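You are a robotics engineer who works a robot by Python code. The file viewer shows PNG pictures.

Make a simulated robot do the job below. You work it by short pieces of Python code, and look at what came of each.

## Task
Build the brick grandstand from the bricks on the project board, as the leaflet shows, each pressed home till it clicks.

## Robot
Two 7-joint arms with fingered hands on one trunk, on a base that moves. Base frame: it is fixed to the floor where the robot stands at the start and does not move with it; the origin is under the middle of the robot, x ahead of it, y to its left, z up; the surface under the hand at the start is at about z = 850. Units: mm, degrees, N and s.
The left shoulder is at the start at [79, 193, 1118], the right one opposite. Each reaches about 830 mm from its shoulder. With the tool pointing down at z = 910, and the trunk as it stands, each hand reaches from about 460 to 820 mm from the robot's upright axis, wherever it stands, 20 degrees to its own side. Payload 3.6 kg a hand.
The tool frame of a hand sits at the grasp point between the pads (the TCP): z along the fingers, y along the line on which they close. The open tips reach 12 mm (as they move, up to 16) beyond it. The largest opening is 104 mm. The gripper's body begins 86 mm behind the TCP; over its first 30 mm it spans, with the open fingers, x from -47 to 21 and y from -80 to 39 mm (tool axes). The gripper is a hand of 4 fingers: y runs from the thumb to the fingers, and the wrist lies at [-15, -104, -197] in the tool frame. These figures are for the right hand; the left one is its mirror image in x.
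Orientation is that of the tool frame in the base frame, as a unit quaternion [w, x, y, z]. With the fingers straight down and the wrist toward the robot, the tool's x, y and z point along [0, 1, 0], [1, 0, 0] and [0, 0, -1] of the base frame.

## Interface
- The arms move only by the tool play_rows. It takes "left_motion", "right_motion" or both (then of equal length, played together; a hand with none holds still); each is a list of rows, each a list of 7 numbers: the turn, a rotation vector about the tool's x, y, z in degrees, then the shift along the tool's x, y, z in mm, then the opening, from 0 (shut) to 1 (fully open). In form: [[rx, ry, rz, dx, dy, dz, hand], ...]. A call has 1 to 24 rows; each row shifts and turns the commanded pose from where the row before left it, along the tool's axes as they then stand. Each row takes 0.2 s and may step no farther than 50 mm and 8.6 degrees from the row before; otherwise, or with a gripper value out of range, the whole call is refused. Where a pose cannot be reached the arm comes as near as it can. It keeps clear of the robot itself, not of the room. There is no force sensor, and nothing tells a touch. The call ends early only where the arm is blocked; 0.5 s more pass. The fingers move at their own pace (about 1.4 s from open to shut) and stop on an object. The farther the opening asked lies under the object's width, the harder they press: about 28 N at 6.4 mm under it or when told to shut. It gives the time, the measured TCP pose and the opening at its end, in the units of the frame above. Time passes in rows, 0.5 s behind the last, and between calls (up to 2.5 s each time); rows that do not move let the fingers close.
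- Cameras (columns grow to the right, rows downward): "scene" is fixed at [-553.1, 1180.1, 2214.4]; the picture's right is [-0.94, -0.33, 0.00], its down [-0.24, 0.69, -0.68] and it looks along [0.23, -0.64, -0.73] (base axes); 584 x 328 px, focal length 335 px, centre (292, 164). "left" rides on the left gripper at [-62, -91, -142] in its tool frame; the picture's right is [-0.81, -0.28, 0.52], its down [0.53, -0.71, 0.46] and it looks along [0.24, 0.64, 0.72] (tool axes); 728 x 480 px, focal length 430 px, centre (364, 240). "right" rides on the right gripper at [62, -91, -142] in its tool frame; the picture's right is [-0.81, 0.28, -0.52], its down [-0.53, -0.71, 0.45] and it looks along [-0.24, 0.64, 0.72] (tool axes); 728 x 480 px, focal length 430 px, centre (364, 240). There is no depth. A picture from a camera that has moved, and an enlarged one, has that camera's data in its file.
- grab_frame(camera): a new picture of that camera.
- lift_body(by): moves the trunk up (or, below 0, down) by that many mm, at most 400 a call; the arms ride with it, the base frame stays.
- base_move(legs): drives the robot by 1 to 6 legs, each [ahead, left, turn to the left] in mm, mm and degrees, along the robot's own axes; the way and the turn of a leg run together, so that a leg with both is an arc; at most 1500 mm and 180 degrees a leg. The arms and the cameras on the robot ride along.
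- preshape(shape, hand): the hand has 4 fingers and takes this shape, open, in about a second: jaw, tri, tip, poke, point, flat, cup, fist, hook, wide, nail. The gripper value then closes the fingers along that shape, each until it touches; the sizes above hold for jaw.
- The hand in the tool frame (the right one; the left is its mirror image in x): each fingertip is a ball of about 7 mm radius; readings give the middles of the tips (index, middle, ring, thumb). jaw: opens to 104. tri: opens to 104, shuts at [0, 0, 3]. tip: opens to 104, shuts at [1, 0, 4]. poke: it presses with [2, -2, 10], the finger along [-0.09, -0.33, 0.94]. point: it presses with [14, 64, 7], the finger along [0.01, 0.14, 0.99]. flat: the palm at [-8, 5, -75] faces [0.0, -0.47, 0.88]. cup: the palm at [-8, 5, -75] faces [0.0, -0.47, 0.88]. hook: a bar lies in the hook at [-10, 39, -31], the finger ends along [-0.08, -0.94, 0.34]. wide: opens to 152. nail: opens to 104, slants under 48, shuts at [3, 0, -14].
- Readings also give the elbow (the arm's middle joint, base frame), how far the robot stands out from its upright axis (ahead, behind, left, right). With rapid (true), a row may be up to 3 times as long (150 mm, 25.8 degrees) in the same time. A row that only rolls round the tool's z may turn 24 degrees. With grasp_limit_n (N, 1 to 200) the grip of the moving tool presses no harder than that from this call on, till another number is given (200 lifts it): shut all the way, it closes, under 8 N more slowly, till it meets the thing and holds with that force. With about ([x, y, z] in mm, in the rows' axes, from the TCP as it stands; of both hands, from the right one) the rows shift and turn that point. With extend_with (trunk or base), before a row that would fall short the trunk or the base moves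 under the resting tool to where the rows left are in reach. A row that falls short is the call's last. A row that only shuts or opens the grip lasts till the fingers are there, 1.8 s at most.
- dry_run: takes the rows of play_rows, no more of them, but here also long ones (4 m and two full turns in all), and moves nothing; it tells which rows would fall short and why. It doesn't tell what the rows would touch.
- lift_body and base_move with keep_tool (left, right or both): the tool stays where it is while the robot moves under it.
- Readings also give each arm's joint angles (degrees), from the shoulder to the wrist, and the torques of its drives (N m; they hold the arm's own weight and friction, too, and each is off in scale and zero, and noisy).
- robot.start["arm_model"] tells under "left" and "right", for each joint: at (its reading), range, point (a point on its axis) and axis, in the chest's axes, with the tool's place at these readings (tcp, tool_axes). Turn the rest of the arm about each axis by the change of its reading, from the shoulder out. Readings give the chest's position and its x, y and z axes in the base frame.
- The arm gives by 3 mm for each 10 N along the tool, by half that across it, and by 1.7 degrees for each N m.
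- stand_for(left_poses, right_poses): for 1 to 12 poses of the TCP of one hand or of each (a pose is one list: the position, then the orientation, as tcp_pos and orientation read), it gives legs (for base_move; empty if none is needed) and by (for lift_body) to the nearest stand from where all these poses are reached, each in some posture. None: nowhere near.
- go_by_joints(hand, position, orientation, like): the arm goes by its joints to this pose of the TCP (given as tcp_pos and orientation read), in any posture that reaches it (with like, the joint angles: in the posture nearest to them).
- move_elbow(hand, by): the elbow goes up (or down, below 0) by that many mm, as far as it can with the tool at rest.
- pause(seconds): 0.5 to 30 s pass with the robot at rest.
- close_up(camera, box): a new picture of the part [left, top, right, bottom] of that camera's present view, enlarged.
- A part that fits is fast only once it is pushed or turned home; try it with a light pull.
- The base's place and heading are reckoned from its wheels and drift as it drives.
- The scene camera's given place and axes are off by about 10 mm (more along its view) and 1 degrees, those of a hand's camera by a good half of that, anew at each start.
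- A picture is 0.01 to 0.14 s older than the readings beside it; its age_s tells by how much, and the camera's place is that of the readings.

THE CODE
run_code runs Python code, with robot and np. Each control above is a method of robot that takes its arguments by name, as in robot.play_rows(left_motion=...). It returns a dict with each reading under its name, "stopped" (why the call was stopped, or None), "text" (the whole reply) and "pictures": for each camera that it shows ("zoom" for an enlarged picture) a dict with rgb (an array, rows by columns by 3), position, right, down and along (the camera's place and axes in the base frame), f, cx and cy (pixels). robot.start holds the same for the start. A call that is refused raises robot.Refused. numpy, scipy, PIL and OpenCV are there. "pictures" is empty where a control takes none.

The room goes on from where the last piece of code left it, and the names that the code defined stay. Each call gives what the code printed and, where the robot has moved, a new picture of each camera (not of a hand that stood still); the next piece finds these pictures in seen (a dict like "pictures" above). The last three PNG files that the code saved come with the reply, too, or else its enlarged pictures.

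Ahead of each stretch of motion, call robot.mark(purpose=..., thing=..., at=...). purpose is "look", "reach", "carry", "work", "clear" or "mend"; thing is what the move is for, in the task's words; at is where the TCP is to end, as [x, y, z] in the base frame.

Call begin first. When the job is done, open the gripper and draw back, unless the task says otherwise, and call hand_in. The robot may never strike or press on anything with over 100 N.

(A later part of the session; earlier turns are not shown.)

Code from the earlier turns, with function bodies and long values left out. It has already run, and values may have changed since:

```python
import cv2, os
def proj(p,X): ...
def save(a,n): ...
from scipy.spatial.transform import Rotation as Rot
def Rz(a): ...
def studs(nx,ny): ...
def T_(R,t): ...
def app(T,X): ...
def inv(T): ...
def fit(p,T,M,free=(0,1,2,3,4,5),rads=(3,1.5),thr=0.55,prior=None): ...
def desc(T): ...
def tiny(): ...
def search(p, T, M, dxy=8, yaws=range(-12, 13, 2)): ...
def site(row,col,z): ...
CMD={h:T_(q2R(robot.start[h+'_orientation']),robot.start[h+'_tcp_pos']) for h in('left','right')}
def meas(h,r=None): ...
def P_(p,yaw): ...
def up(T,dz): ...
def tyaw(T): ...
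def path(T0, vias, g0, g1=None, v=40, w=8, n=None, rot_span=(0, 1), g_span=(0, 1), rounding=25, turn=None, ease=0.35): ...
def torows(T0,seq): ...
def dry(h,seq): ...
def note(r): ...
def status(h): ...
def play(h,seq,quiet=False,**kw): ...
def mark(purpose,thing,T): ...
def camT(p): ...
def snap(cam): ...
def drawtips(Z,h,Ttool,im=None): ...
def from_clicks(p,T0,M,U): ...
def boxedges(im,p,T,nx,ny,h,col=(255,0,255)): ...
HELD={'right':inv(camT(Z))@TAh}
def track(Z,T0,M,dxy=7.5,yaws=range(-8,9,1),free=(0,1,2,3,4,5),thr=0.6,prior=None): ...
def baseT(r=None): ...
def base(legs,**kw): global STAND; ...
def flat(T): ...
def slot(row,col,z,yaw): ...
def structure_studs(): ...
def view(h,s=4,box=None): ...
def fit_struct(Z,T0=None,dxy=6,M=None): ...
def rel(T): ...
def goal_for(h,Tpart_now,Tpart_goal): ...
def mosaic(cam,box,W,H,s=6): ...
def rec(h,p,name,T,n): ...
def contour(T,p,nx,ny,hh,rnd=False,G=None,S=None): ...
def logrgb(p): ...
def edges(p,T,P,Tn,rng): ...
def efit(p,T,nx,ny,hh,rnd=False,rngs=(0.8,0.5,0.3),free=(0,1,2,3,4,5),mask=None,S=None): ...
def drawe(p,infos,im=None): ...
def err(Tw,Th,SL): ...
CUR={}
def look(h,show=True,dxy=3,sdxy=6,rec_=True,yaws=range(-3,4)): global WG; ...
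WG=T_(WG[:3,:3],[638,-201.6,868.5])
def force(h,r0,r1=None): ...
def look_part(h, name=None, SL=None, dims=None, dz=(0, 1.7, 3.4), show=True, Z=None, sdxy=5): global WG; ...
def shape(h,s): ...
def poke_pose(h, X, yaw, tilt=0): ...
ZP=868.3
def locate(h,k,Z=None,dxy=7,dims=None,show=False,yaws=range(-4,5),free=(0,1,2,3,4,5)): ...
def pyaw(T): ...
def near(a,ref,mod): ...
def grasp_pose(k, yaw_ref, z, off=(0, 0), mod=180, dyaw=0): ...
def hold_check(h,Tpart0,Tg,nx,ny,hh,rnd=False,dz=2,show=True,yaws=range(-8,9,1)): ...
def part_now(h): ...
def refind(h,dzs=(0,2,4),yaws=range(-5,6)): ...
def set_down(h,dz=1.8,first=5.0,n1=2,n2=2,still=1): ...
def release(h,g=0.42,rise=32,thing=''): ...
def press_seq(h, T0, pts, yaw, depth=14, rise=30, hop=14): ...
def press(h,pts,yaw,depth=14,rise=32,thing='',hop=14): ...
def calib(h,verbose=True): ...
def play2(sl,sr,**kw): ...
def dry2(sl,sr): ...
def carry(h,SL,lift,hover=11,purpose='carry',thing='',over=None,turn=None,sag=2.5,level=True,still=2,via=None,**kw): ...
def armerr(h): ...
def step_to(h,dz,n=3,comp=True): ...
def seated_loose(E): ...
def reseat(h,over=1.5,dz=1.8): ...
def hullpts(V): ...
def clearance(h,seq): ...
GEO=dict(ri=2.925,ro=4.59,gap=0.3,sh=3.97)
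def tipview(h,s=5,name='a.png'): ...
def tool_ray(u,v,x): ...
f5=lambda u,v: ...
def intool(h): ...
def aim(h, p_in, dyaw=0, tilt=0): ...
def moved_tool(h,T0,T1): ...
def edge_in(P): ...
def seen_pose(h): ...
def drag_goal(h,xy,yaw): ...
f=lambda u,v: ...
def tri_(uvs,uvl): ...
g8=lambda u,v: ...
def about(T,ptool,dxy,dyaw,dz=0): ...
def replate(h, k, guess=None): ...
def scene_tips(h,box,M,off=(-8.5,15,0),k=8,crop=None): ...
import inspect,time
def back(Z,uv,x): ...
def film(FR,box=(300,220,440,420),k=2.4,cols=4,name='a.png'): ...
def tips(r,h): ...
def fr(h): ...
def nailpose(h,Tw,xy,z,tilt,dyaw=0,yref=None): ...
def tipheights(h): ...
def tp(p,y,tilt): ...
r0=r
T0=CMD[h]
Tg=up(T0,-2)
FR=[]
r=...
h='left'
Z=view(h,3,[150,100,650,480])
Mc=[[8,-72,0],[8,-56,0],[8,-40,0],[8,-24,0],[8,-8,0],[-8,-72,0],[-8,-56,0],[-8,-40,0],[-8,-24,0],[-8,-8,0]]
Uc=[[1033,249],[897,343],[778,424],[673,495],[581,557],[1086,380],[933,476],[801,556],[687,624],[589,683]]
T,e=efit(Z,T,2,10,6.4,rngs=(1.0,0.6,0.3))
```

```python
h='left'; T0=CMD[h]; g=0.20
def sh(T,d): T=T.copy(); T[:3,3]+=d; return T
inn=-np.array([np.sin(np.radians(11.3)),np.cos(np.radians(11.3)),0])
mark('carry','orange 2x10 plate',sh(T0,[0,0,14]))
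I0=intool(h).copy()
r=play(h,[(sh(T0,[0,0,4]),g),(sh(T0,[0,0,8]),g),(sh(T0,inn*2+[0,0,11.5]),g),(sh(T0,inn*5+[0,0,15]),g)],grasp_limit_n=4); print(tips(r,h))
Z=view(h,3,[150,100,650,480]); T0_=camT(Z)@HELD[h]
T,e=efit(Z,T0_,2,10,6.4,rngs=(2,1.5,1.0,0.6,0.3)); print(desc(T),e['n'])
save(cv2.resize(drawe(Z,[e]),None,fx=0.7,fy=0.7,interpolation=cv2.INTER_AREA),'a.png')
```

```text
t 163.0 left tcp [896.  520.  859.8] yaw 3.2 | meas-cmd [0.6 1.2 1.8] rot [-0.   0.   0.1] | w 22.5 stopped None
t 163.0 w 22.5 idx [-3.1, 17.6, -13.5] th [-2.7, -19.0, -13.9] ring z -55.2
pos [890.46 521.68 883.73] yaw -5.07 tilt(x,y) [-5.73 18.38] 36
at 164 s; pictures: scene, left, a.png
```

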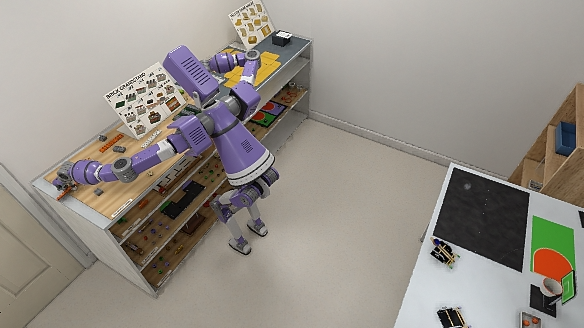

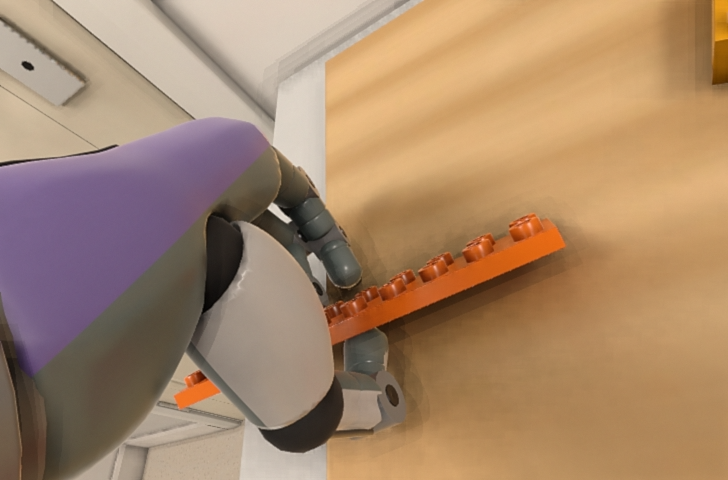

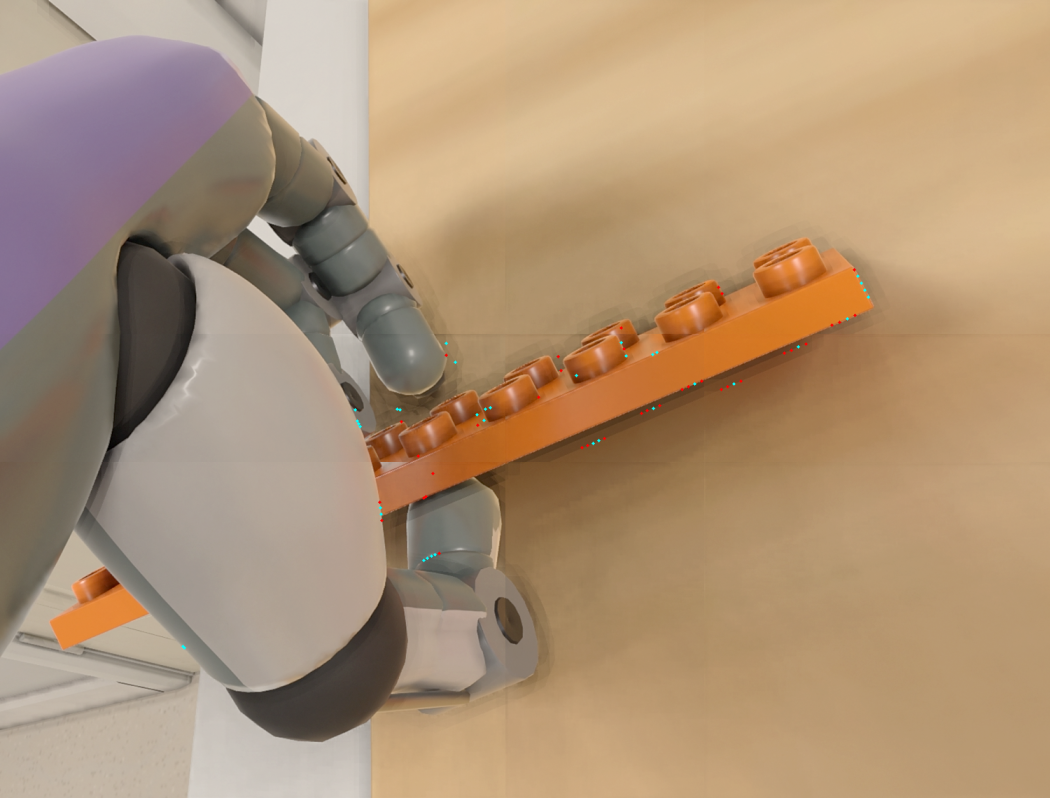

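```python
ims=[cv2.resize(np.clip(255*(f[130:440,230:620]/255.)**0.7,0,255).astype(np.uint8),None,fx=1.9,fy=1.9,interpolation=cv2.INTER_CUBIC) for f in FR[:2]]
save(np.hstack(ims),'b.png')
Z=view(h,3,[150,100,650,480])
Mc=[[8,-72,0],[8,-56,0],[8,-40,0],[8,-24,0],[8,-8,0],[-8,-72,0],[-8,-56,0],[-8,-40,0],[-8,-24,0],[-8,-8,0],[-15.7,-79.7,-10.4],[-15.7,79.7,-10.4],[-15.7,-79.7,-4]]
Uc=np.array([[782,249],[692,292],[606,331],[528,367],[452,401],[785,260],[685,306],[592,348],[505,387],[424,425],[874,308],[63,650],[853,263]])/0.7
T=from_clicks(Z,T_(Rz(0)@Rot.from_euler('y',45,degrees=True).as_matrix(),[895,524,875]),Mc,Uc); T,e=efit(Z,T,2,10,6.4,rngs=(1.0,0.6,0.3)); HELD[h]=inv(camT(Z))@T
print(desc(T),e['n'],intool(h)[:3,3].round(1),T[:3,:3].round(3)); tipheights(h)
for c in ([15.7,79.7,-10.4],[-15.7,79.7,-10.4],[15.7,-79.7,-10.4],[-15.7,-79.7,-10.4],[15.7,0,-10.4],[-15.7,0,-10.4],[0,0,-7]):
    X=app(T,c); print(c,X.round(1),round(edge_in(X),1))
save(cv2.resize(drawe(Z,[e]),None,fx=0.7,fy=0.7,interpolation=cv2.INTER_AREA),'a.png')
```

```text
pos [898.29 520.9  877.56] yaw -6.86 tilt(x,y) [44.07 -4.11] 346 [  0.9   0.6 -17.6] [[ 0.631  0.104  0.769]
 [-0.076  0.995 -0.072]
 [-0.772 -0.013  0.635]]
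tips in part frame: idx [14.  -1.2 11.1] thumb [ -8.7  -6.6 -17.1]
[15.7, 79.7, -10.4] [908.4 599.7 857.8] -59.6
[-15.7, 79.7, -10.4] [888.6 602.1 882. ] -58.1
[15.7, -79.7, -10.4] [891.9 441.2 859.9] 99.1
[-15.7, -79.7, -10.4] [872.1 443.6 884.1] 100.6
[15.7, 0, -10.4] [900.2 520.5 858.8] 19.7
[-15.7, 0, -10.4] [880.4 522.8 883.1] 21.3
[0, 0, -7] [892.9 521.4 873.1] 20.2
at 164 s; pictures: b.png, a.png
```

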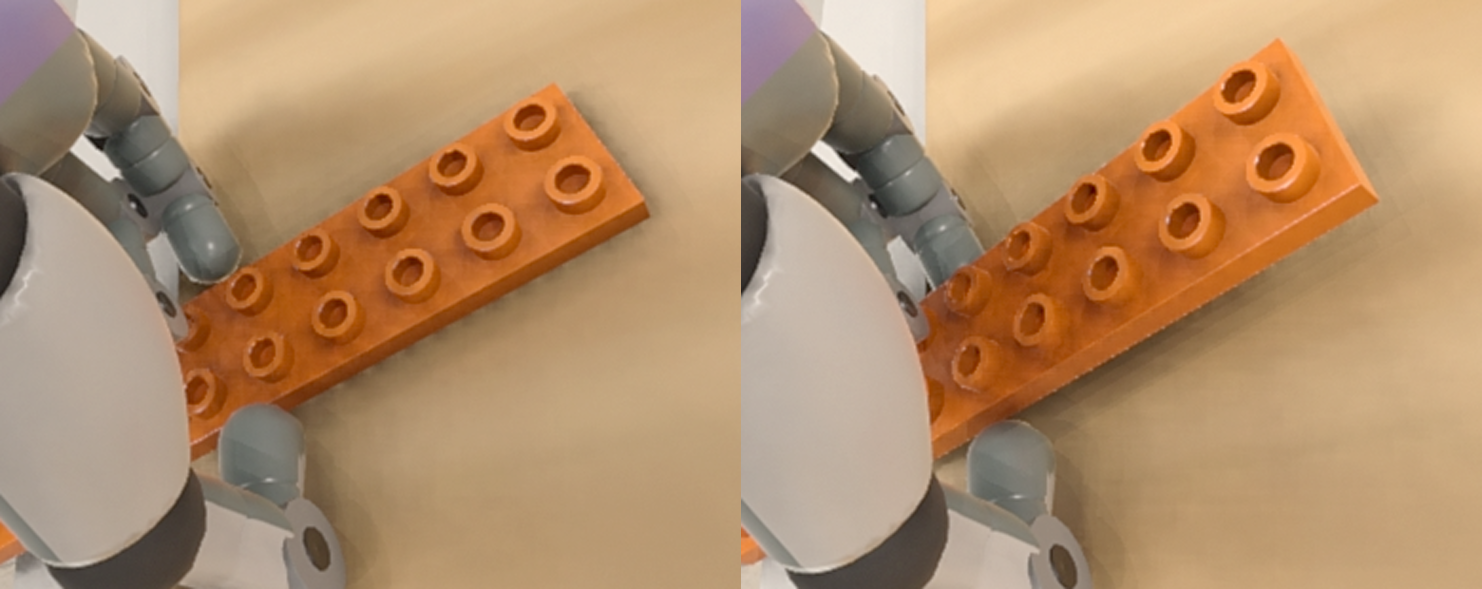

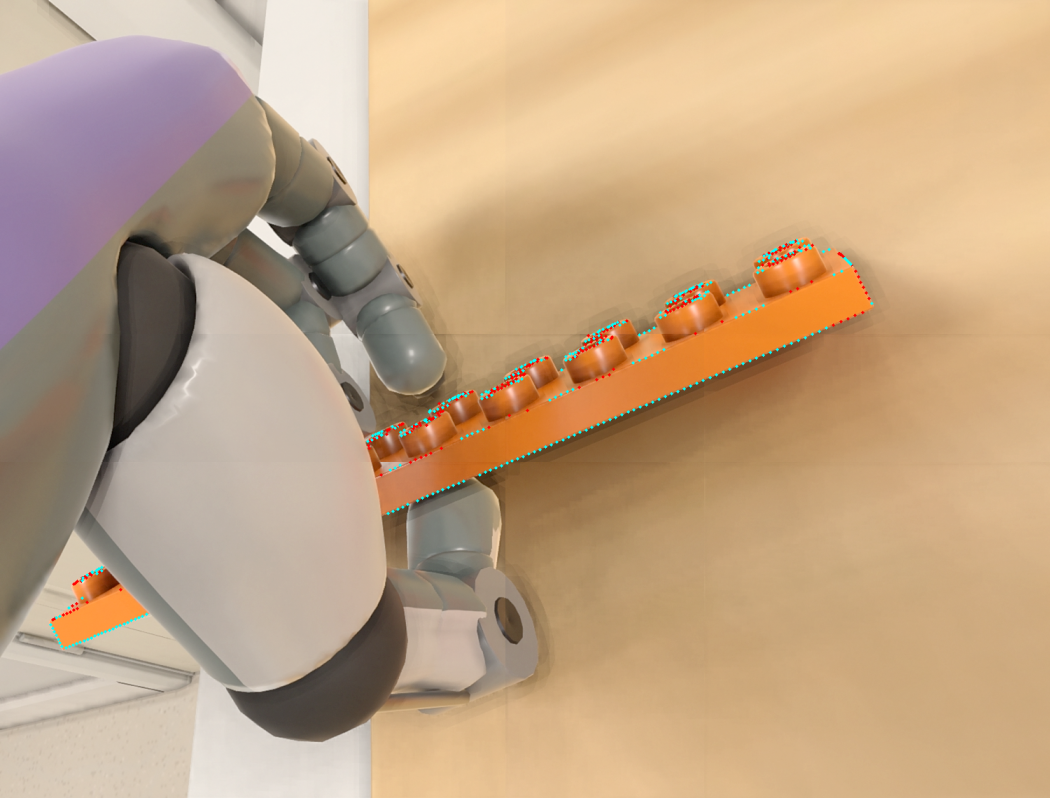

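```python
h='left'; T0=CMD[h]
Tw=T_(Rz(-6.5),[900.2-15.7*np.cos(np.radians(6.5))-1.0,520.5+1.8-1.3,ZP])
Tg=nailpose(h,Tw,[-2.4,-1.0],853.0,-2.5,2); print(Tg[:3,3]-T0[:3,3],tyaw(Tg))
mark('mend','orange 2x10 plate',Tg)
r=play(h,path(T0,[Tg],0.2,0.46,n=5)+[(Tg,0.46)],grasp_limit_n=4); r0=r; print(tips(r,h))
snap(h); T=replate(h,'O1',Tw); tipheights(h); tiny()
```

```text
[-10.11186724   4.44876635  -5.        ] -4.500000000000001
t 164.8 left tcp [886.9 525.1 855. ] yaw -4.7 | meas-cmd [1.6 1.8 2. ] rot [ 0.3 -0.1 -0.2] | w 45.5 stopped None
t 164.8 w 45.5 idx [-1.0, 30.1, -14.3] th [-0.7, -32.0, -14.3] ring z -55.2
O1 pos [894.52 521.98 868.71] yaw -4.17 tilt(x,y) [-0.05 -0.05] n 705 edge_in 19.4 in tool [ -2.    7.  -11.4]
tips in part frame: idx [23.   0.8  3.9] thumb [-39.    1.7   1.2]
at 165 s; pictures: scene, left, _.png
```

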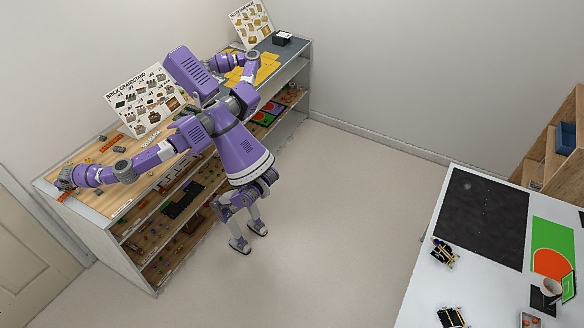

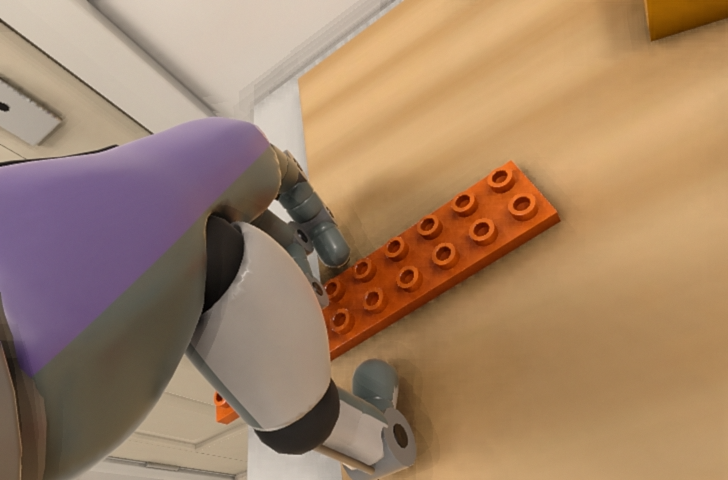

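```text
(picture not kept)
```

```python
h='left'; T0=CMD[h]
Tw=flat(CMD[h]@intool(h)); Tg=nailpose(h,Tw,[-2.2,-5.5],846.5,-2.5,2); Ta=Tg.copy(); Ta[2,3]=852.5
mark('reach','orange 2x10 plate',Tg)
r=play(h,path(T0,[Ta],0.46,0.42,n=2)+path(Ta,[Tg],0.42,n=2),grasp_limit_n=4); moved_tool(h,T0,up(Tg,5))
print(tips(r,h),'F',force(h,r0).round(1))
snap(h); T=replate(h,'O1'); tipheights(h); tiny()
```

```text
t 166.0 left tcp [896.5 523.9 852.6] yaw -1.8 | meas-cmd [-1.1  1.2  6.1] rot [ 0.3 -0.   0.2] | w 43.5 stopped None
t 166.0 w 43.5 idx [-1.1, 29.4, -12.9] th [-1.7, -29.4, -15.4] ring z -55.2 F [-4.8  0.5  9.6]
O1 pos [893.29 520.67 866.76] yaw -4.15 tilt(x,y) [0.06 0.  ] n 740 edge_in 20.9 in tool [ -1.   -4.  -14.5]
tips in part frame: idx [33.4  1.2 -0.2] thumb [-25.4  -1.7  -0.2]
at 166 s; pictures: scene, left, _.png
```

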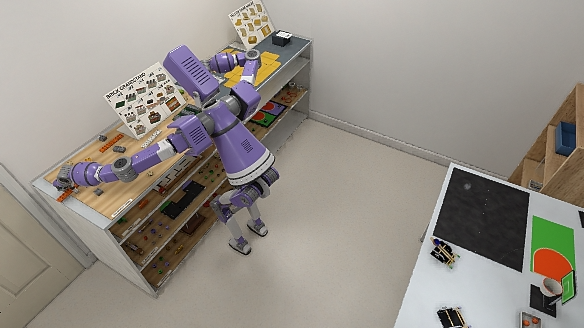

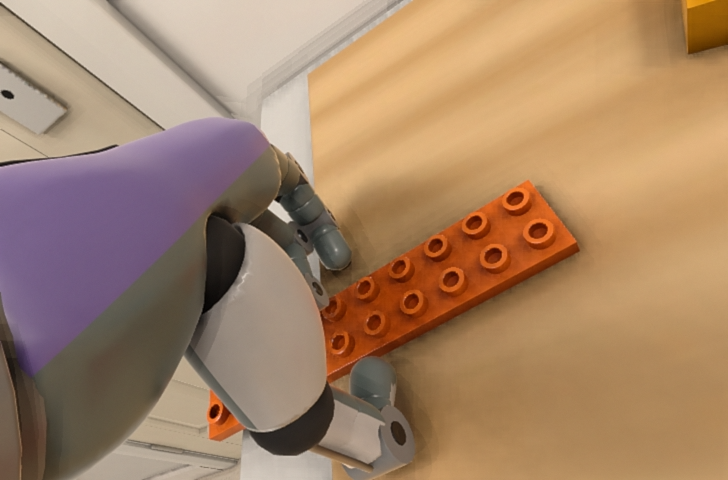

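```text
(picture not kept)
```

```python
h='left'; T0=CMD[h]; Tg=up(T0,-0.1)
FR=[]; PP=[]
r=play(h,[(Tg,0.0)],quiet=True,grasp_limit_n=4); print(tips(r,h),force(h,r0).round(1),r[h+'_tcp_pos'])
t0=time.time()
for i in range(12):
    q=robot.grab_frame(camera=h)['pictures'][h]; FR.append(q['rgb']); PP.append(q)
print(time.time()-t0,PP[0].keys(),[p.get('age_s') for p in PP])
film(FR,name='b.png',box=(300,220,460,420),k=2.2)
```

```text
t 167.1 w 28.6 idx [-4.1, 16.4, -13.4] th [-1.0, -27.9, -14.8] ring z -55.2 [-3.1  0.7 10.6] [897.7, 523.3, 852.4]
4.550127983093262 dict_keys(['position', 'right', 'down', 'along', 'f', 'cx', 'cy', 'age_s', 'rgb']) [0.048, 0.048, 0.048, 0.048, 0.048, 0.048, 0.048, 0.048, 0.048, 0.048, 0.048, 0.048]
at 167 s; pictures: scene, left, b.png
```

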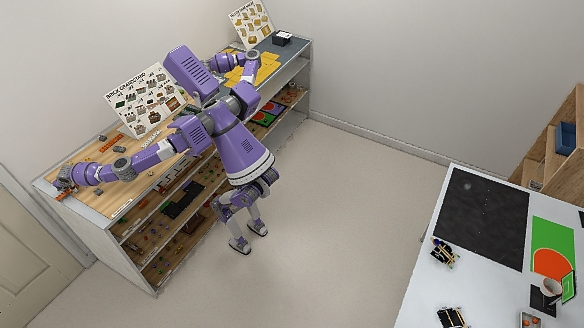

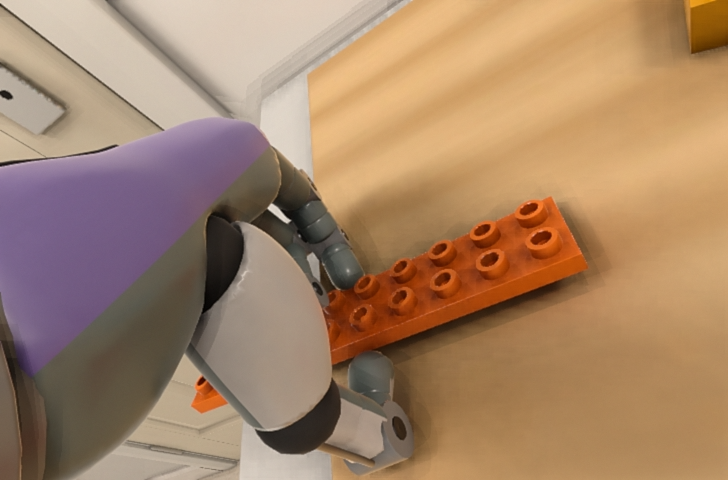

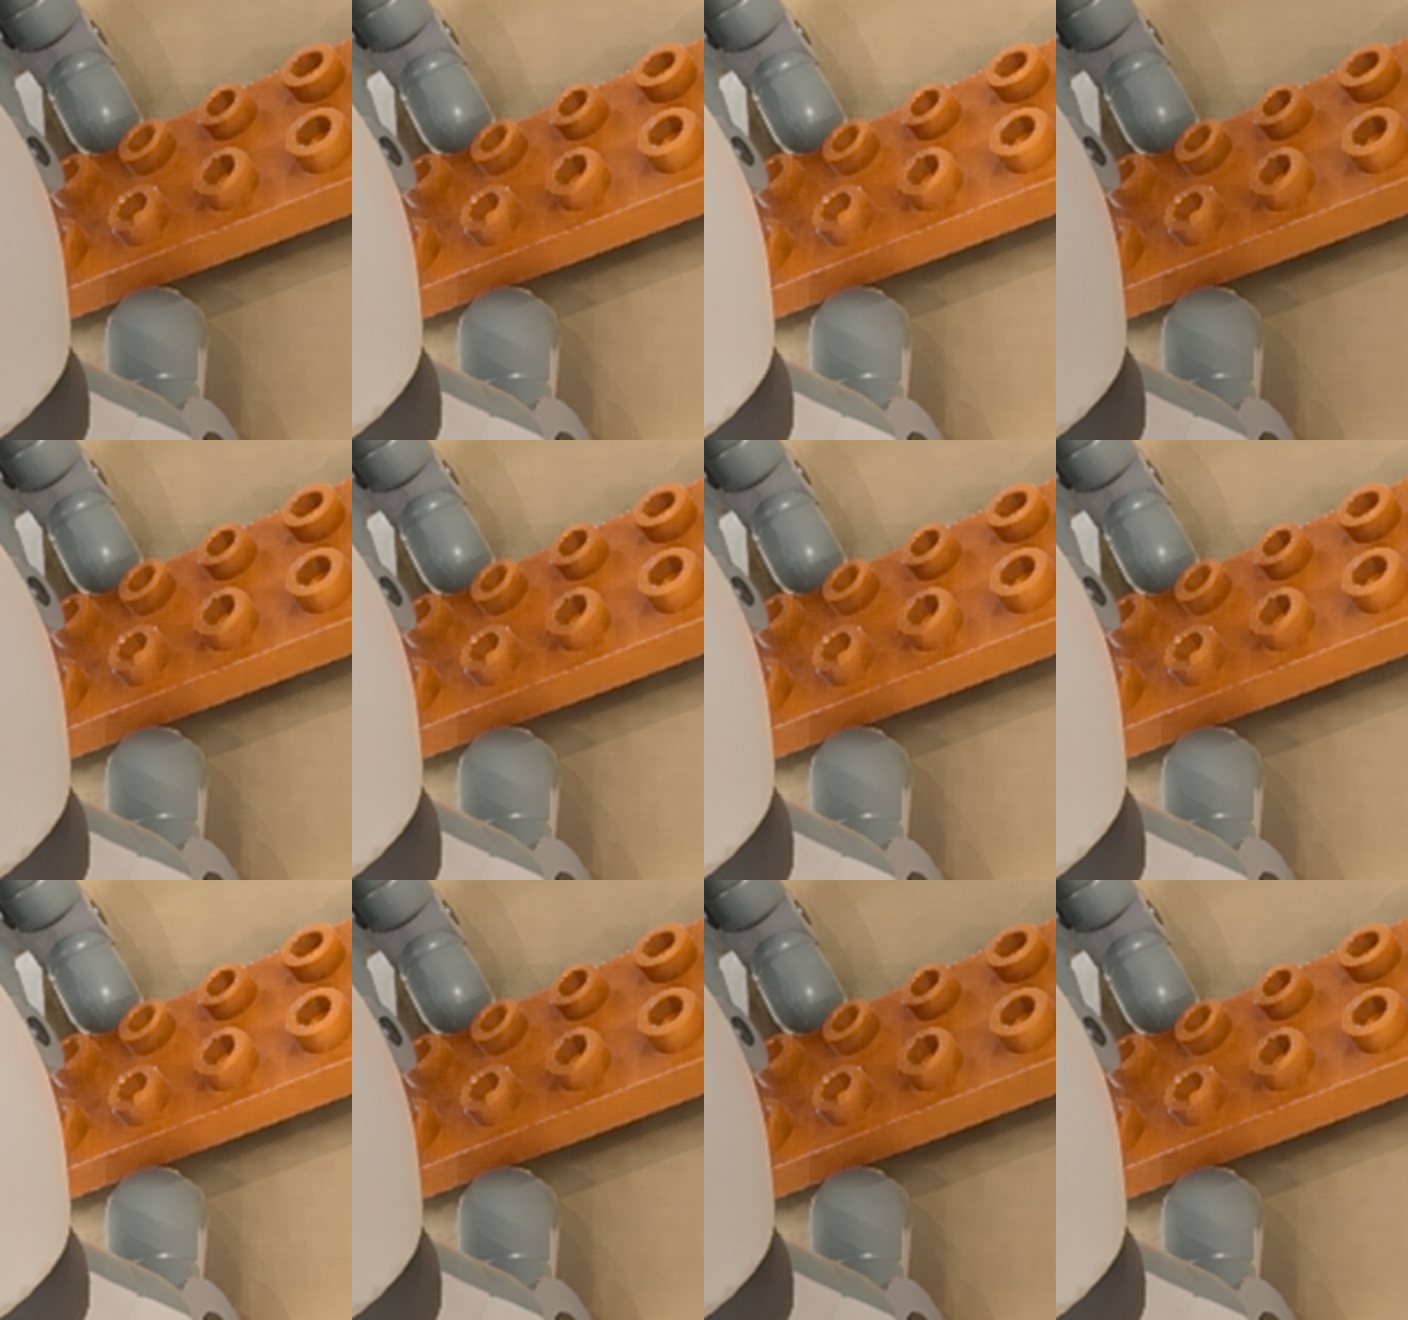

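```python
def refit(h,rolls=(0,),pitches=(0,),dzs=(0,),dys=(0,),dxy=4,yaws=range(-8,9,2),show=True,Z=None):
    # search over roll about the part's length, pitch and height; keep the best edge fit
    c=CUR[h]; M=studs(c['nx'],c['ny']); best=None
    Z=Z or view(h,3,[150,100,660,480] if h=='left' else [68,100,578,480]); Tb=camT(Z)@HELD[h]
    for a in rolls:
      for b in pitches:
        for dz in dzs:
            T0=up(Tb,dz)@T_(Rot.from_euler('yx',[a,b],degrees=True).as_matrix(),[0,0,0])
            try:
                T,s=search(Z,T0,M,dxy,yaws); T,o,rr=fit(Z,T,M,rads=(2.5,1.5),thr=0.45,free=(0,1,2,3,4,5) if c['ny']>2 else (0,1,5))
                T,e=efit(Z,T,c['nx'],c['ny'],c['h'],c.get('rnd',False),rngs=(1.2,0.8,0.45,0.3))
            except Exception as ex: continue
            if best is None or e['n']>best[1]['n']: best=(T,e)
    T,e=best; HELD[h]=inv(camT(Z))@T; I=intool(h)
    print('n',e['n'],T[:3,3].round(1),'yaw %.1f'%pyaw(flat(T)),'roll(near up) %.1f pitch(left up) %.1f'%(-np.degrees(np.arcsin(T[2,0])),np.degrees(np.arcsin(T[2,1]))),'in tool',I[:3,3].round(1)); tipheights(h)
    if show: save(cv2.resize(drawe(Z,[e]),None,fx=0.7,fy=0.7,interpolation=cv2.INTER_AREA),'a.png')
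    else: tiny()
    return T
T=refit(h,rolls=(12,20),dzs=(4,7))
for c in ([15.7,0,-10.4],[-15.7,0,-10.4]): print(app(T,c).round(1))
```

```text
n 635 [895.7 520.8 874.4] yaw -13.1 roll(near up) 18.8 pitch(left up) -1.2 in tool [ -1.8  -2.8 -20.2]
tips in part frame: idx [20.5  1.6  0.7] thumb [-21.1  -3.7 -14.1]
[906.9 517.9 859.5]
[877.9 524.7 869.6]
at 167 s; pictures: a.png
```

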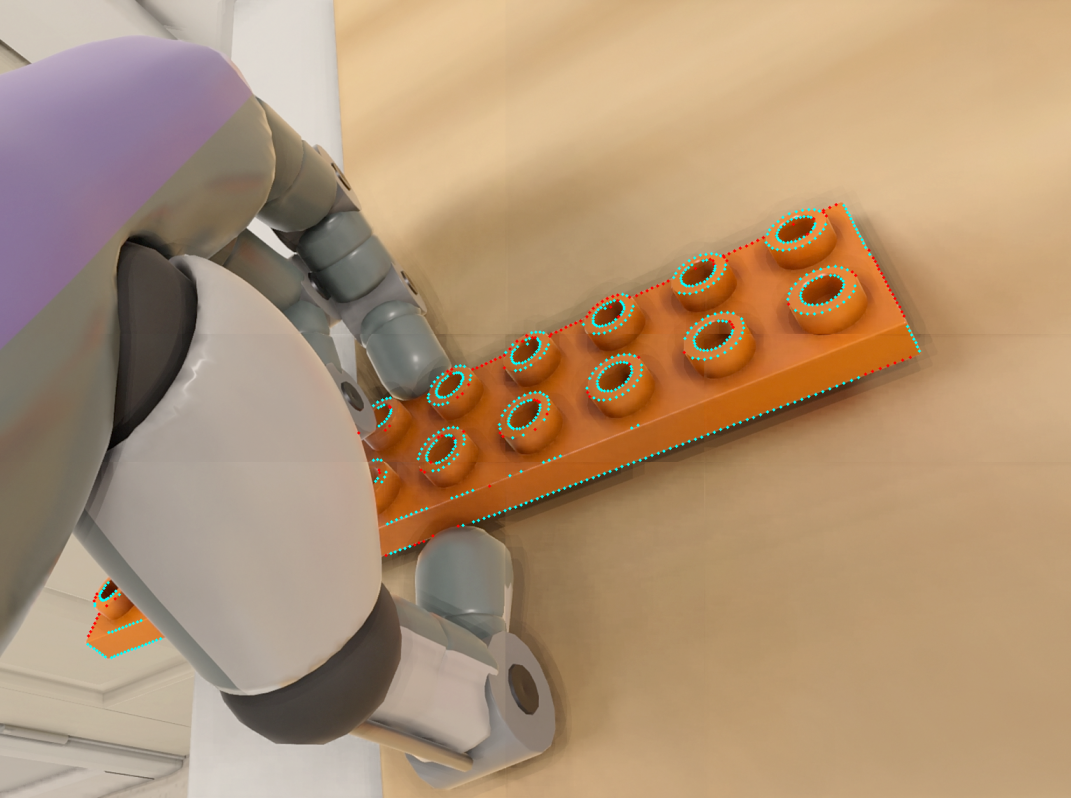

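```python
h='left'; T0=CMD[h]; mark('carry','orange 2x10 plate',up(T0,14))
r=play(h,[(up(T0,d),0.0) for d in (3,6,10,14)],quiet=True,grasp_limit_n=2); print(tips(r,h),r[h+'_tcp_pos'])
T=refit(h,rolls=(0,12,-12),pitches=(0,),dzs=(0,-4),dxy=7)
for c in ([15.7,0,-10.4],[-15.7,0,-10.4]): print(app(T,c).round(1))
```

```text
t 168.4 w 7.8 idx [-4.1, 3.8, -13.6] th [-3.5, -20.3, -15.0] ring z -55.2 [898.7, 524.2, 862.4]
n 74 [892.  520.5 881.1] yaw -17.7 roll(near up) 31.9 pitch(left up) -2.6 in tool [ -3.6  -7.4 -18.7]
tips in part frame: idx [11.9  2.5  2.1] thumb [ -8.2  -2.8 -10.3]
[899.3 517.6 863.9]
[873.9 525.7 880.6]
at 168 s; pictures: scene, left, a.png
```

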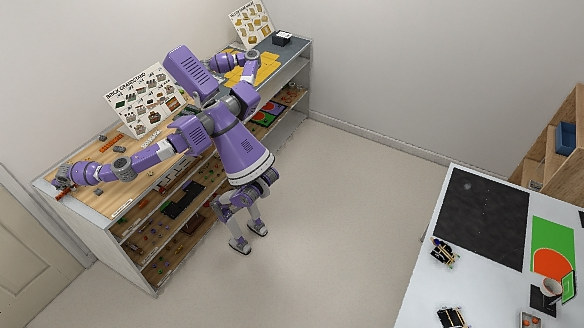

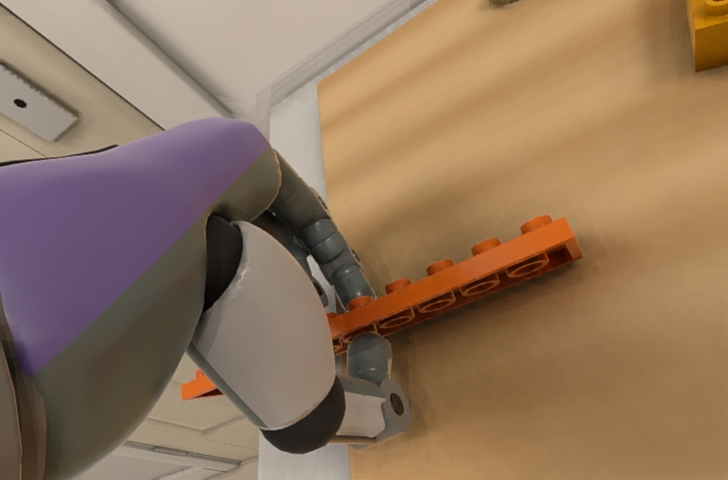

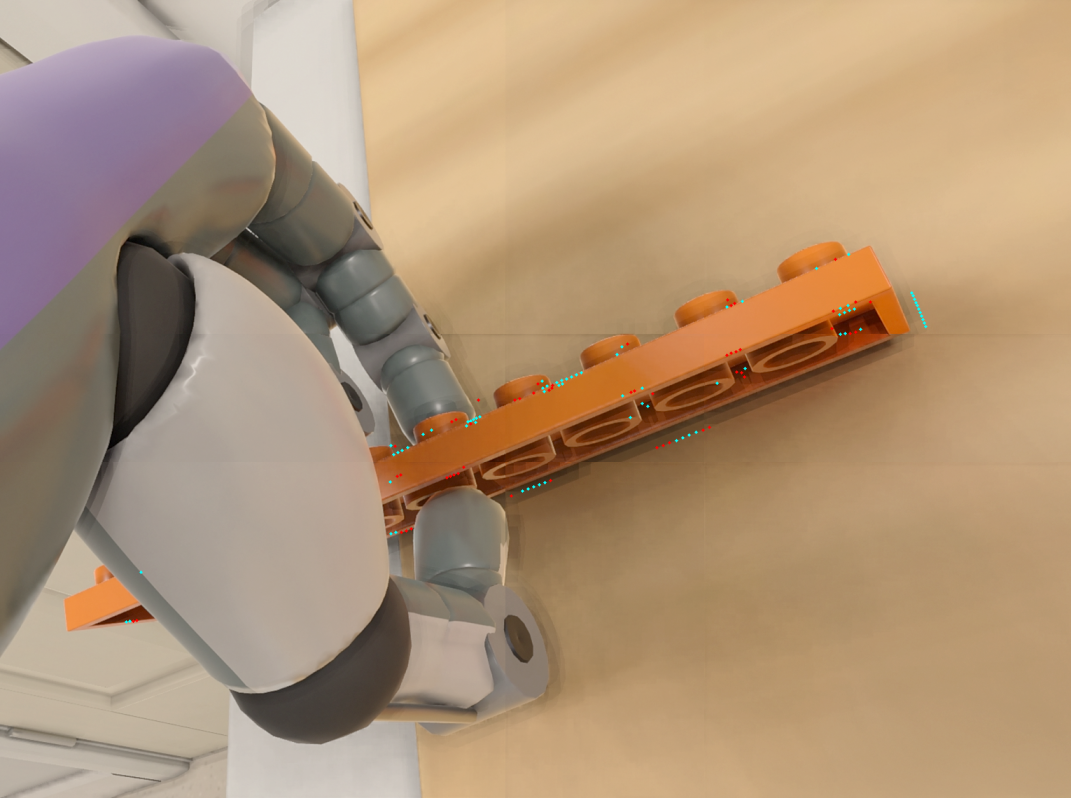

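```python
Z=view(h,3,[150,100,660,480])
Mc=[[-15.7,-79.7,-4],[-15.7,-79.7,-10.4],[15.7,-79.7,-10.4],[-15.7,79.7,-4],[-15.7,79.7,-10.4]]
Uc=np.array([[872,246],[889,286],[908,331],[65,599],[69,630]])/0.7
T=from_clicks(Z,T_(Rz(-10)@Rot.from_euler('y',70,degrees=True).as_matrix(),[895,521,878]),Mc,Uc); print(desc(T))
T,e=efit(Z,T,2,10,6.4,rngs=(1.0,0.6,0.3)); HELD[h]=inv(camT(Z))@T
print(e['n'],T[:3,3].round(1),'roll',-np.degrees(np.arcsin(T[2,0])),'pitch',np.degrees(np.arcsin(T[2,1])),intool(h).round(2)); tipheights(h)
for c in ([15.7,79.7,-10.4],[15.7,-79.7,-10.4],[15.7,0,-10.4],[-15.7,0,-10.4],[0,0,-7]):
    X=app(T,c); print(c,X.round(1),round(edge_in(X),1))
save(cv2.resize(drawe(Z,[e]),None,fx=0.7,fy=0.7,interpolation=cv2.INTER_AREA),'a.png')
```

```text
pos [897.27 521.59 876.19] yaw -14.12 tilt(x,y) [ 53.38 -11.1 ]
280 [896.5 521.7 877.4] roll 71.43955204210843 pitch -1.4687011820631328 [[ -0.09   0.98  -0.16  -2.27]
 [  0.27   0.18   0.95  -3.08]
 [  0.96   0.04  -0.28 -14.9 ]
 [  0.     0.     0.     1.  ]]
tips in part frame: idx [ 3.2 -0.5  6.4] thumb [ -4.6  -4.3 -16.1]
[15.7, 79.7, -10.4] [908.8 600.1 857.2] -60.1
[15.7, -79.7, -10.4] [874.5 444.5 861.3] 99.3
[15.7, 0, -10.4] [891.7 522.3 859.2] 19.6
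[-15.7, 0, -10.4] [882.1 525.2 889. ] 18.6
[0, 0, -7] [890.  523.1 875.2] 19.2
at 168 s; pictures: a.png
```

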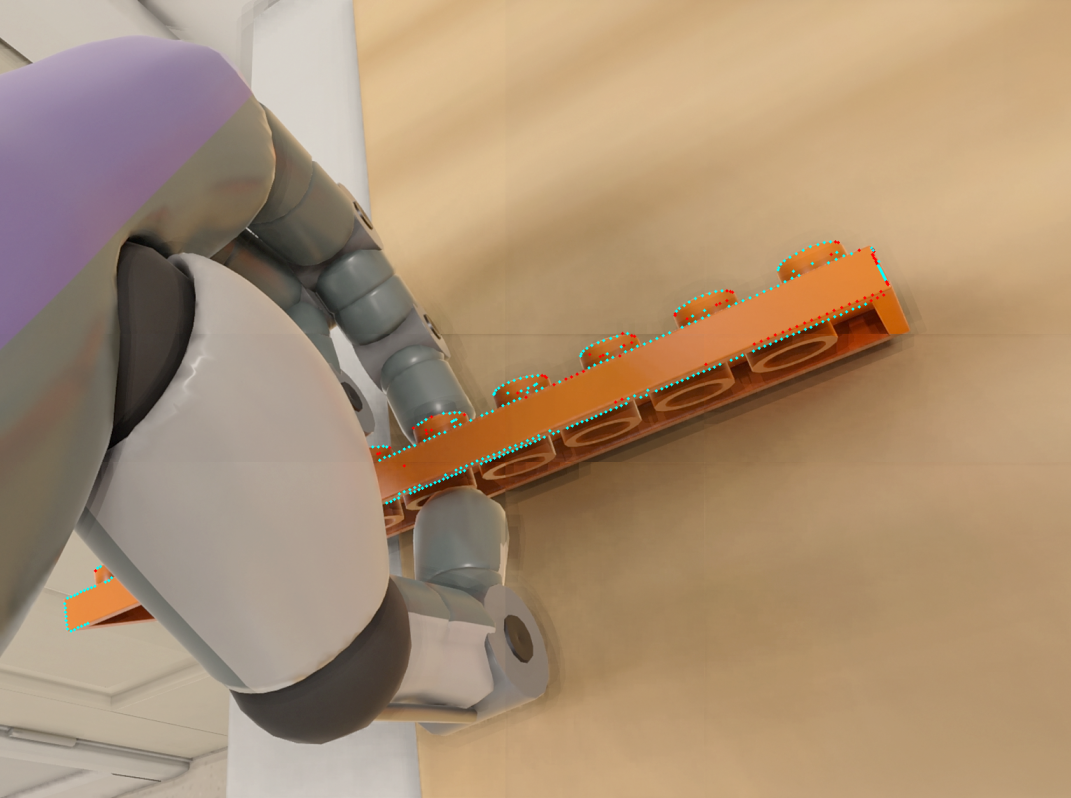

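```python
h='left'; T0=CMD[h]; mark('carry','orange 2x10 plate',up(T0,14))
r=play(h,[(up(T0,0.3),0.0)]*3+[(sh(T0,inn*d*0.5+[0,0,d]),0.0) for d in (4,9,14)],quiet=True,grasp_limit_n=6); print(tips(r,h),r[h+'_tcp_pos'])
Z=view(h,3,[150,100,660,480]); T=camT(Z)@HELD[h]; T,e=efit(Z,T,2,10,6.4,rngs=(1.5,1.0,0.6,0.3)); print(e['n'])
save(cv2.resize(drawe(Z,[e]),None,fx=0.7,fy=0.7,interpolation=cv2.INTER_AREA),'a.png')
```

```text
t 170.1 w 0.0 idx [-4.1, 3.8, -13.6] th [-2.9, -11.7, -14.6] ring z -62.5 [896.5, 517.8, 877.0]
95
at 170 s; pictures: scene, left, a.png
```

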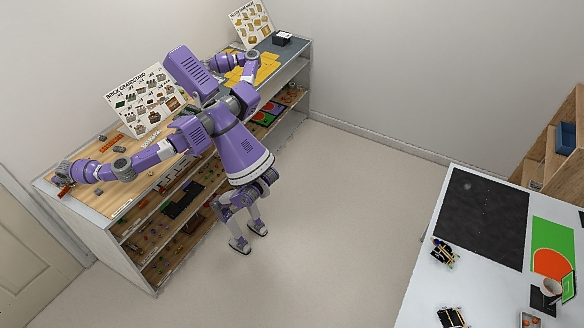

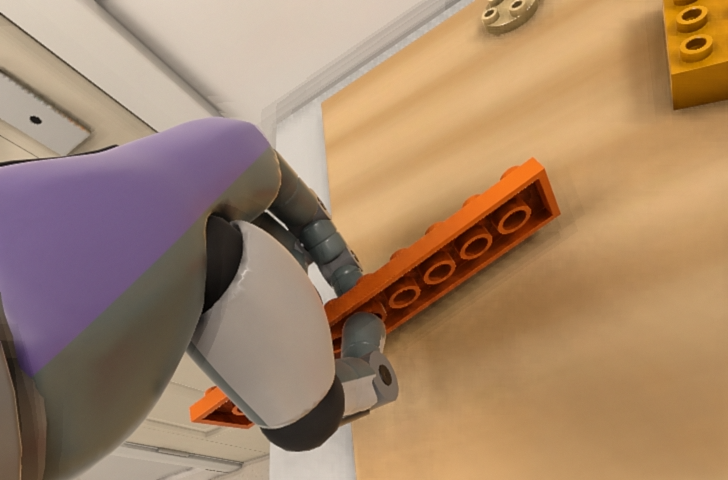

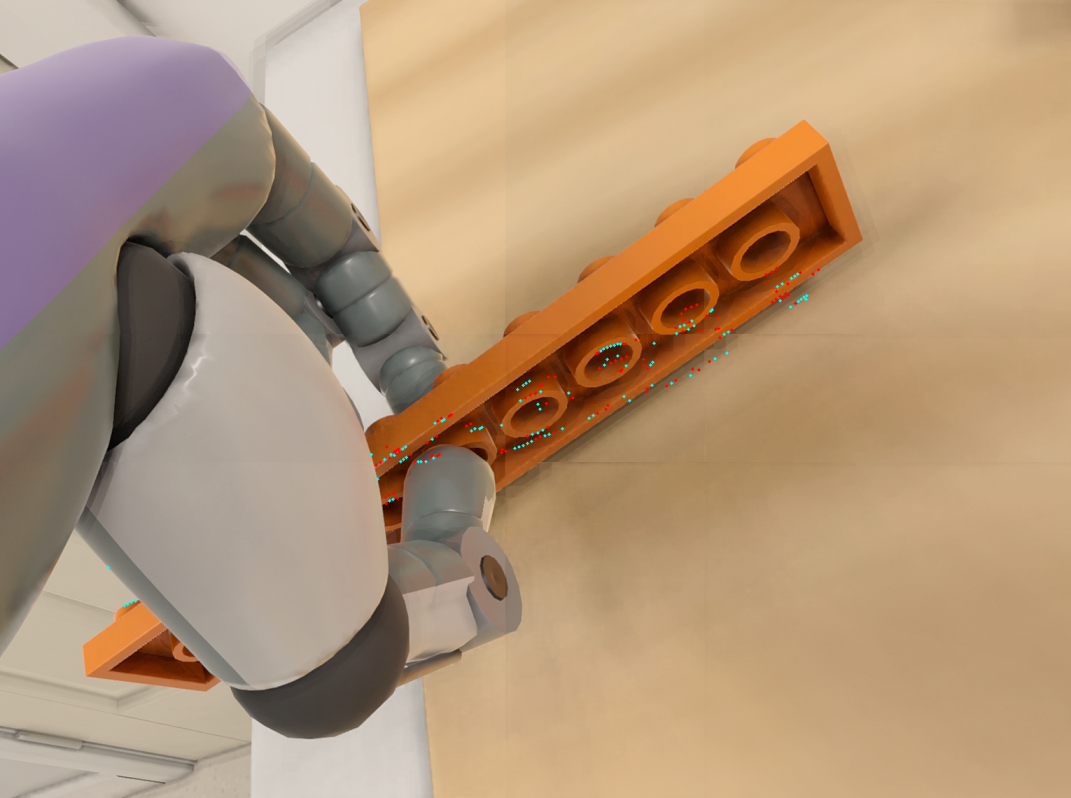

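```python
Mc=[[-15.7,-79.7,-4],[-15.7,-79.7,-10.4],[15.7,-79.7,-10.4],[-15.7,79.7,-4],[-15.7,79.7,-10.4],[15.7,79.7,-10.4]]
Uc=np.array([[805,121],[829,144],[861,239],[84,648],[86,677],[207,689]])/0.7
T=from_clicks(Z,T_(Rz(-3)@Rot.from_euler('y',90,degrees=True).as_matrix(),[895,521,890]),Mc,Uc)
print((proj(Z,app(T,np.array(Mc,float)))-Uc).round(1)); HELD[h]=inv(camT(Z))@T
print(T.round(2),intool(h).round(2)); tipheights(h)
print(desc(WG)); W0_=flat(WG); 
for tilt in (-20,-35,-50,-60):
  for y in (-6,):
    Tq=tp([600,-205,925],y,tilt); seq=path(CMD[h],[up(CMD[h],60)[:3,3],[640,100,960],Tq],0,n=20)
    print(tilt,y,dry(h,seq)['text'][:420].replace('\n',' '))
```

```text
[[-1.8 -1. ]
 [ 0.9  1.4]
 [ 0.1 -0.1]
 [-0.6 -3.9]
 [ 2.5  0.6]
 [-0.3  0.3]]
[[ 1.2000e-01 -4.0000e-02  9.9000e-01  9.0143e+02]
 [ 0.0000e+00  1.0000e+00  4.0000e-02  5.1232e+02]
 [-9.9000e-01 -0.0000e+00  1.2000e-01  8.8724e+02]
 [ 0.0000e+00  0.0000e+00  0.0000e+00  1.0000e+00]] [[ 0.    1.    0.07 -4.55]
 [ 0.07 -0.07  0.99  3.37]
 [ 1.    0.   -0.07 -9.06]
 [ 0.    0.    0.    1.  ]]
tips in part frame: idx [-4.5  0.4  0.8] thumb [ -6.6   2.7 -14.5]
pos [ 638.98 -208.99  869.37] yaw -6.09 tilt(x,y) [-0.06 -0.06]
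-20 -6 left hand would fall short: row 10, 11, 12, 13, 14, 15, 16, 17, 18, 19, 20 (row 10: joint 4 at its end (1 is at the shoulder); short by 33.0 mm and 0.0 degrees; another posture of the arm reaches the last pose; with extend_with the robot looks for a place from which the rows are in reach) left fingertips at the last pose, as now bent (base frame): [[598.0, -207.0, 941.0], [578.0, -193.0, 977.0], [574.0, -176.0, 984.0
-35 -6 left hand would fall short: row 9, 10, 11, 12, 13, 14, 15, 16, 17, 18, 19, 20 (row 9: joint 4 at its end (1 is at the shoulder); short by 7.0 mm and 0.0 degrees; another posture of the arm reaches the last pose; with extend_with the robot looks for a place from which the rows are in reach) left fingertips at the last pose, as now bent (base frame): [[595.0, -207.0, 941.0], [566.0, -192.0, 970.0], [561.0, -174.0, 975.
-50 -6 left hand would fall short: row 9, 10, 11, 12, 13, 14, 15, 16, 17, 18, 19, 20 (row 9: joint 4 at its end (1 is at the shoulder); short by 25.0 mm and 1.0 degrees; another posture of the arm reaches the last pose; with extend_with the robot looks for a place from which the rows are in reach) left fingertips at the last pose, as now bent (base frame): [[592.0, -206.0, 938.0], [556.0, -190.0, 959.0], [550.0, -173.0, 962
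-60 -6 left hand would fall short: row 9, 10, 11, 12, 13, 14, 15, 16, 17, 18, 19, 20 (row 9: joint 4 at its end (1 is at the shoulder); short by 34.0 mm and 2.0 degrees; another posture of the arm reaches the last pose; with extend_with the robot looks for a place from which the rows are in reach) left fingertips at the last pose, as now bent (base frame): [[590.0, -206.0, 937.0], [551.0, -190.0, 951.0], [545.0, -172.0, 953
at 170 s; pictures: scene
```

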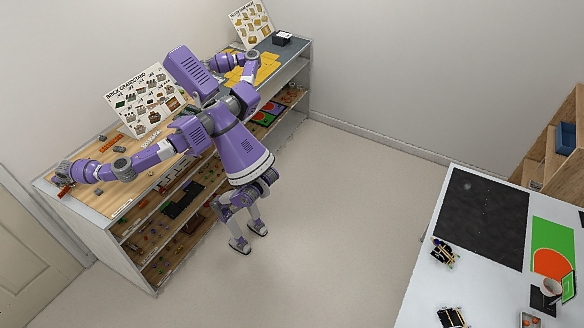

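```python
print(GEO)
def carry_seq(vias,Tq,k=0.62,n=24):
    Tm=P_(vias[-1],tyaw(Tq)); 
    return path(CMD[h],list(vias[:-1])+[Tm],0,n=n-6,rounding=80)+path(Tm,[Tq],0,n=6)
for tilt in (-25,-36):
  for vias in ([[890,490,945],[770,200,945],[690,-20,945],[625,-200,945]],[[890,490,925],[790,200,925],[715,-20,925],[640,-200,935]]):
    Tq=tp([612,-203,912],-2,tilt); seq=carry_seq(vias,Tq)
    print(tilt,dry(h,seq)['text'][:330].replace('\n',' '), clearance(h,seq))
```

```text
{'ri': 2.925, 'ro': 4.59, 'gap': 0.3, 'sh': 3.97}
-25 every row is in reach left fingertips at the last pose, as now bent (base frame): [[610.0, -206.0, 927.0], [585.0, -193.0, 962.0], [580.0, -176.0, 968.0], [595.0, -204.0, 921.0]] leaflet 67 wall 163
-25 every row is in reach left fingertips at the last pose, as now bent (base frame): [[610.0, -206.0, 928.0], [585.0, -193.0, 962.0], [580.0, -175.0, 968.0], [595.0, -204.0, 922.0]] leaflet 39 wall 164
-36 every row is in reach left fingertips at the last pose, as now bent (base frame): [[607.0, -206.0, 927.0], [577.0, -192.0, 956.0], [570.0, -175.0, 961.0], [594.0, -204.0, 918.0]] leaflet 67 wall 163
-36 every row is in reach left fingertips at the last pose, as now bent (base frame): [[607.0, -205.0, 927.0], [577.0, -192.0, 956.0], [570.0, -175.0, 961.0], [594.0, -204.0, 918.0]] leaflet 39 wall 164
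at 170 s; pictures: scene
```

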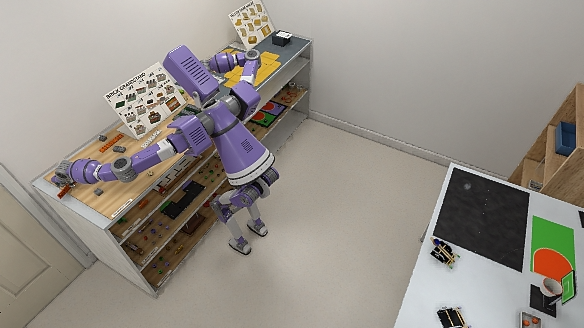

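```python
h='left'; Tq=tp([618,-201,930],-2,-10)
seq=path(CMD[h],[[885,490,925],[770,200,925],[690,-20,930],Tq],0.0,v=48,rounding=80,rot_span=(0.75,1))
print(len(seq),dry(h,seq)['text'][:60],clearance(h,seq))
mark('carry','orange 2x10 plate',tp([612,-203,895],-2,-36))
r=play(h,seq); print(tips(r,h))
Z=view(h,3,[150,100,728,480]); save(cv2.resize(np.clip(255*(Z['rgb']/255.)**0.75,0,255).astype(np.uint8),None,fx=0.8,fy=0.8,interpolation=cv2.INTER_AREA),'a.png')
```

```text
20 every row is in reach
left fingertips at the last pose, as n leaflet 58 wall 165
t 174.7 left tcp [ 616.9 -199.   930.1] yaw -2.1 | meas-cmd [-1.1  2.   0.1] rot [-0.1  0.1 -0.1] | w 0.0 stopped None
t 174.7 w 0.0 idx [-4.1, 3.8, -13.6] th [-1.3, -12.6, -13.9] ring z -65.1
at 175 s; pictures: scene, left, a.png
```

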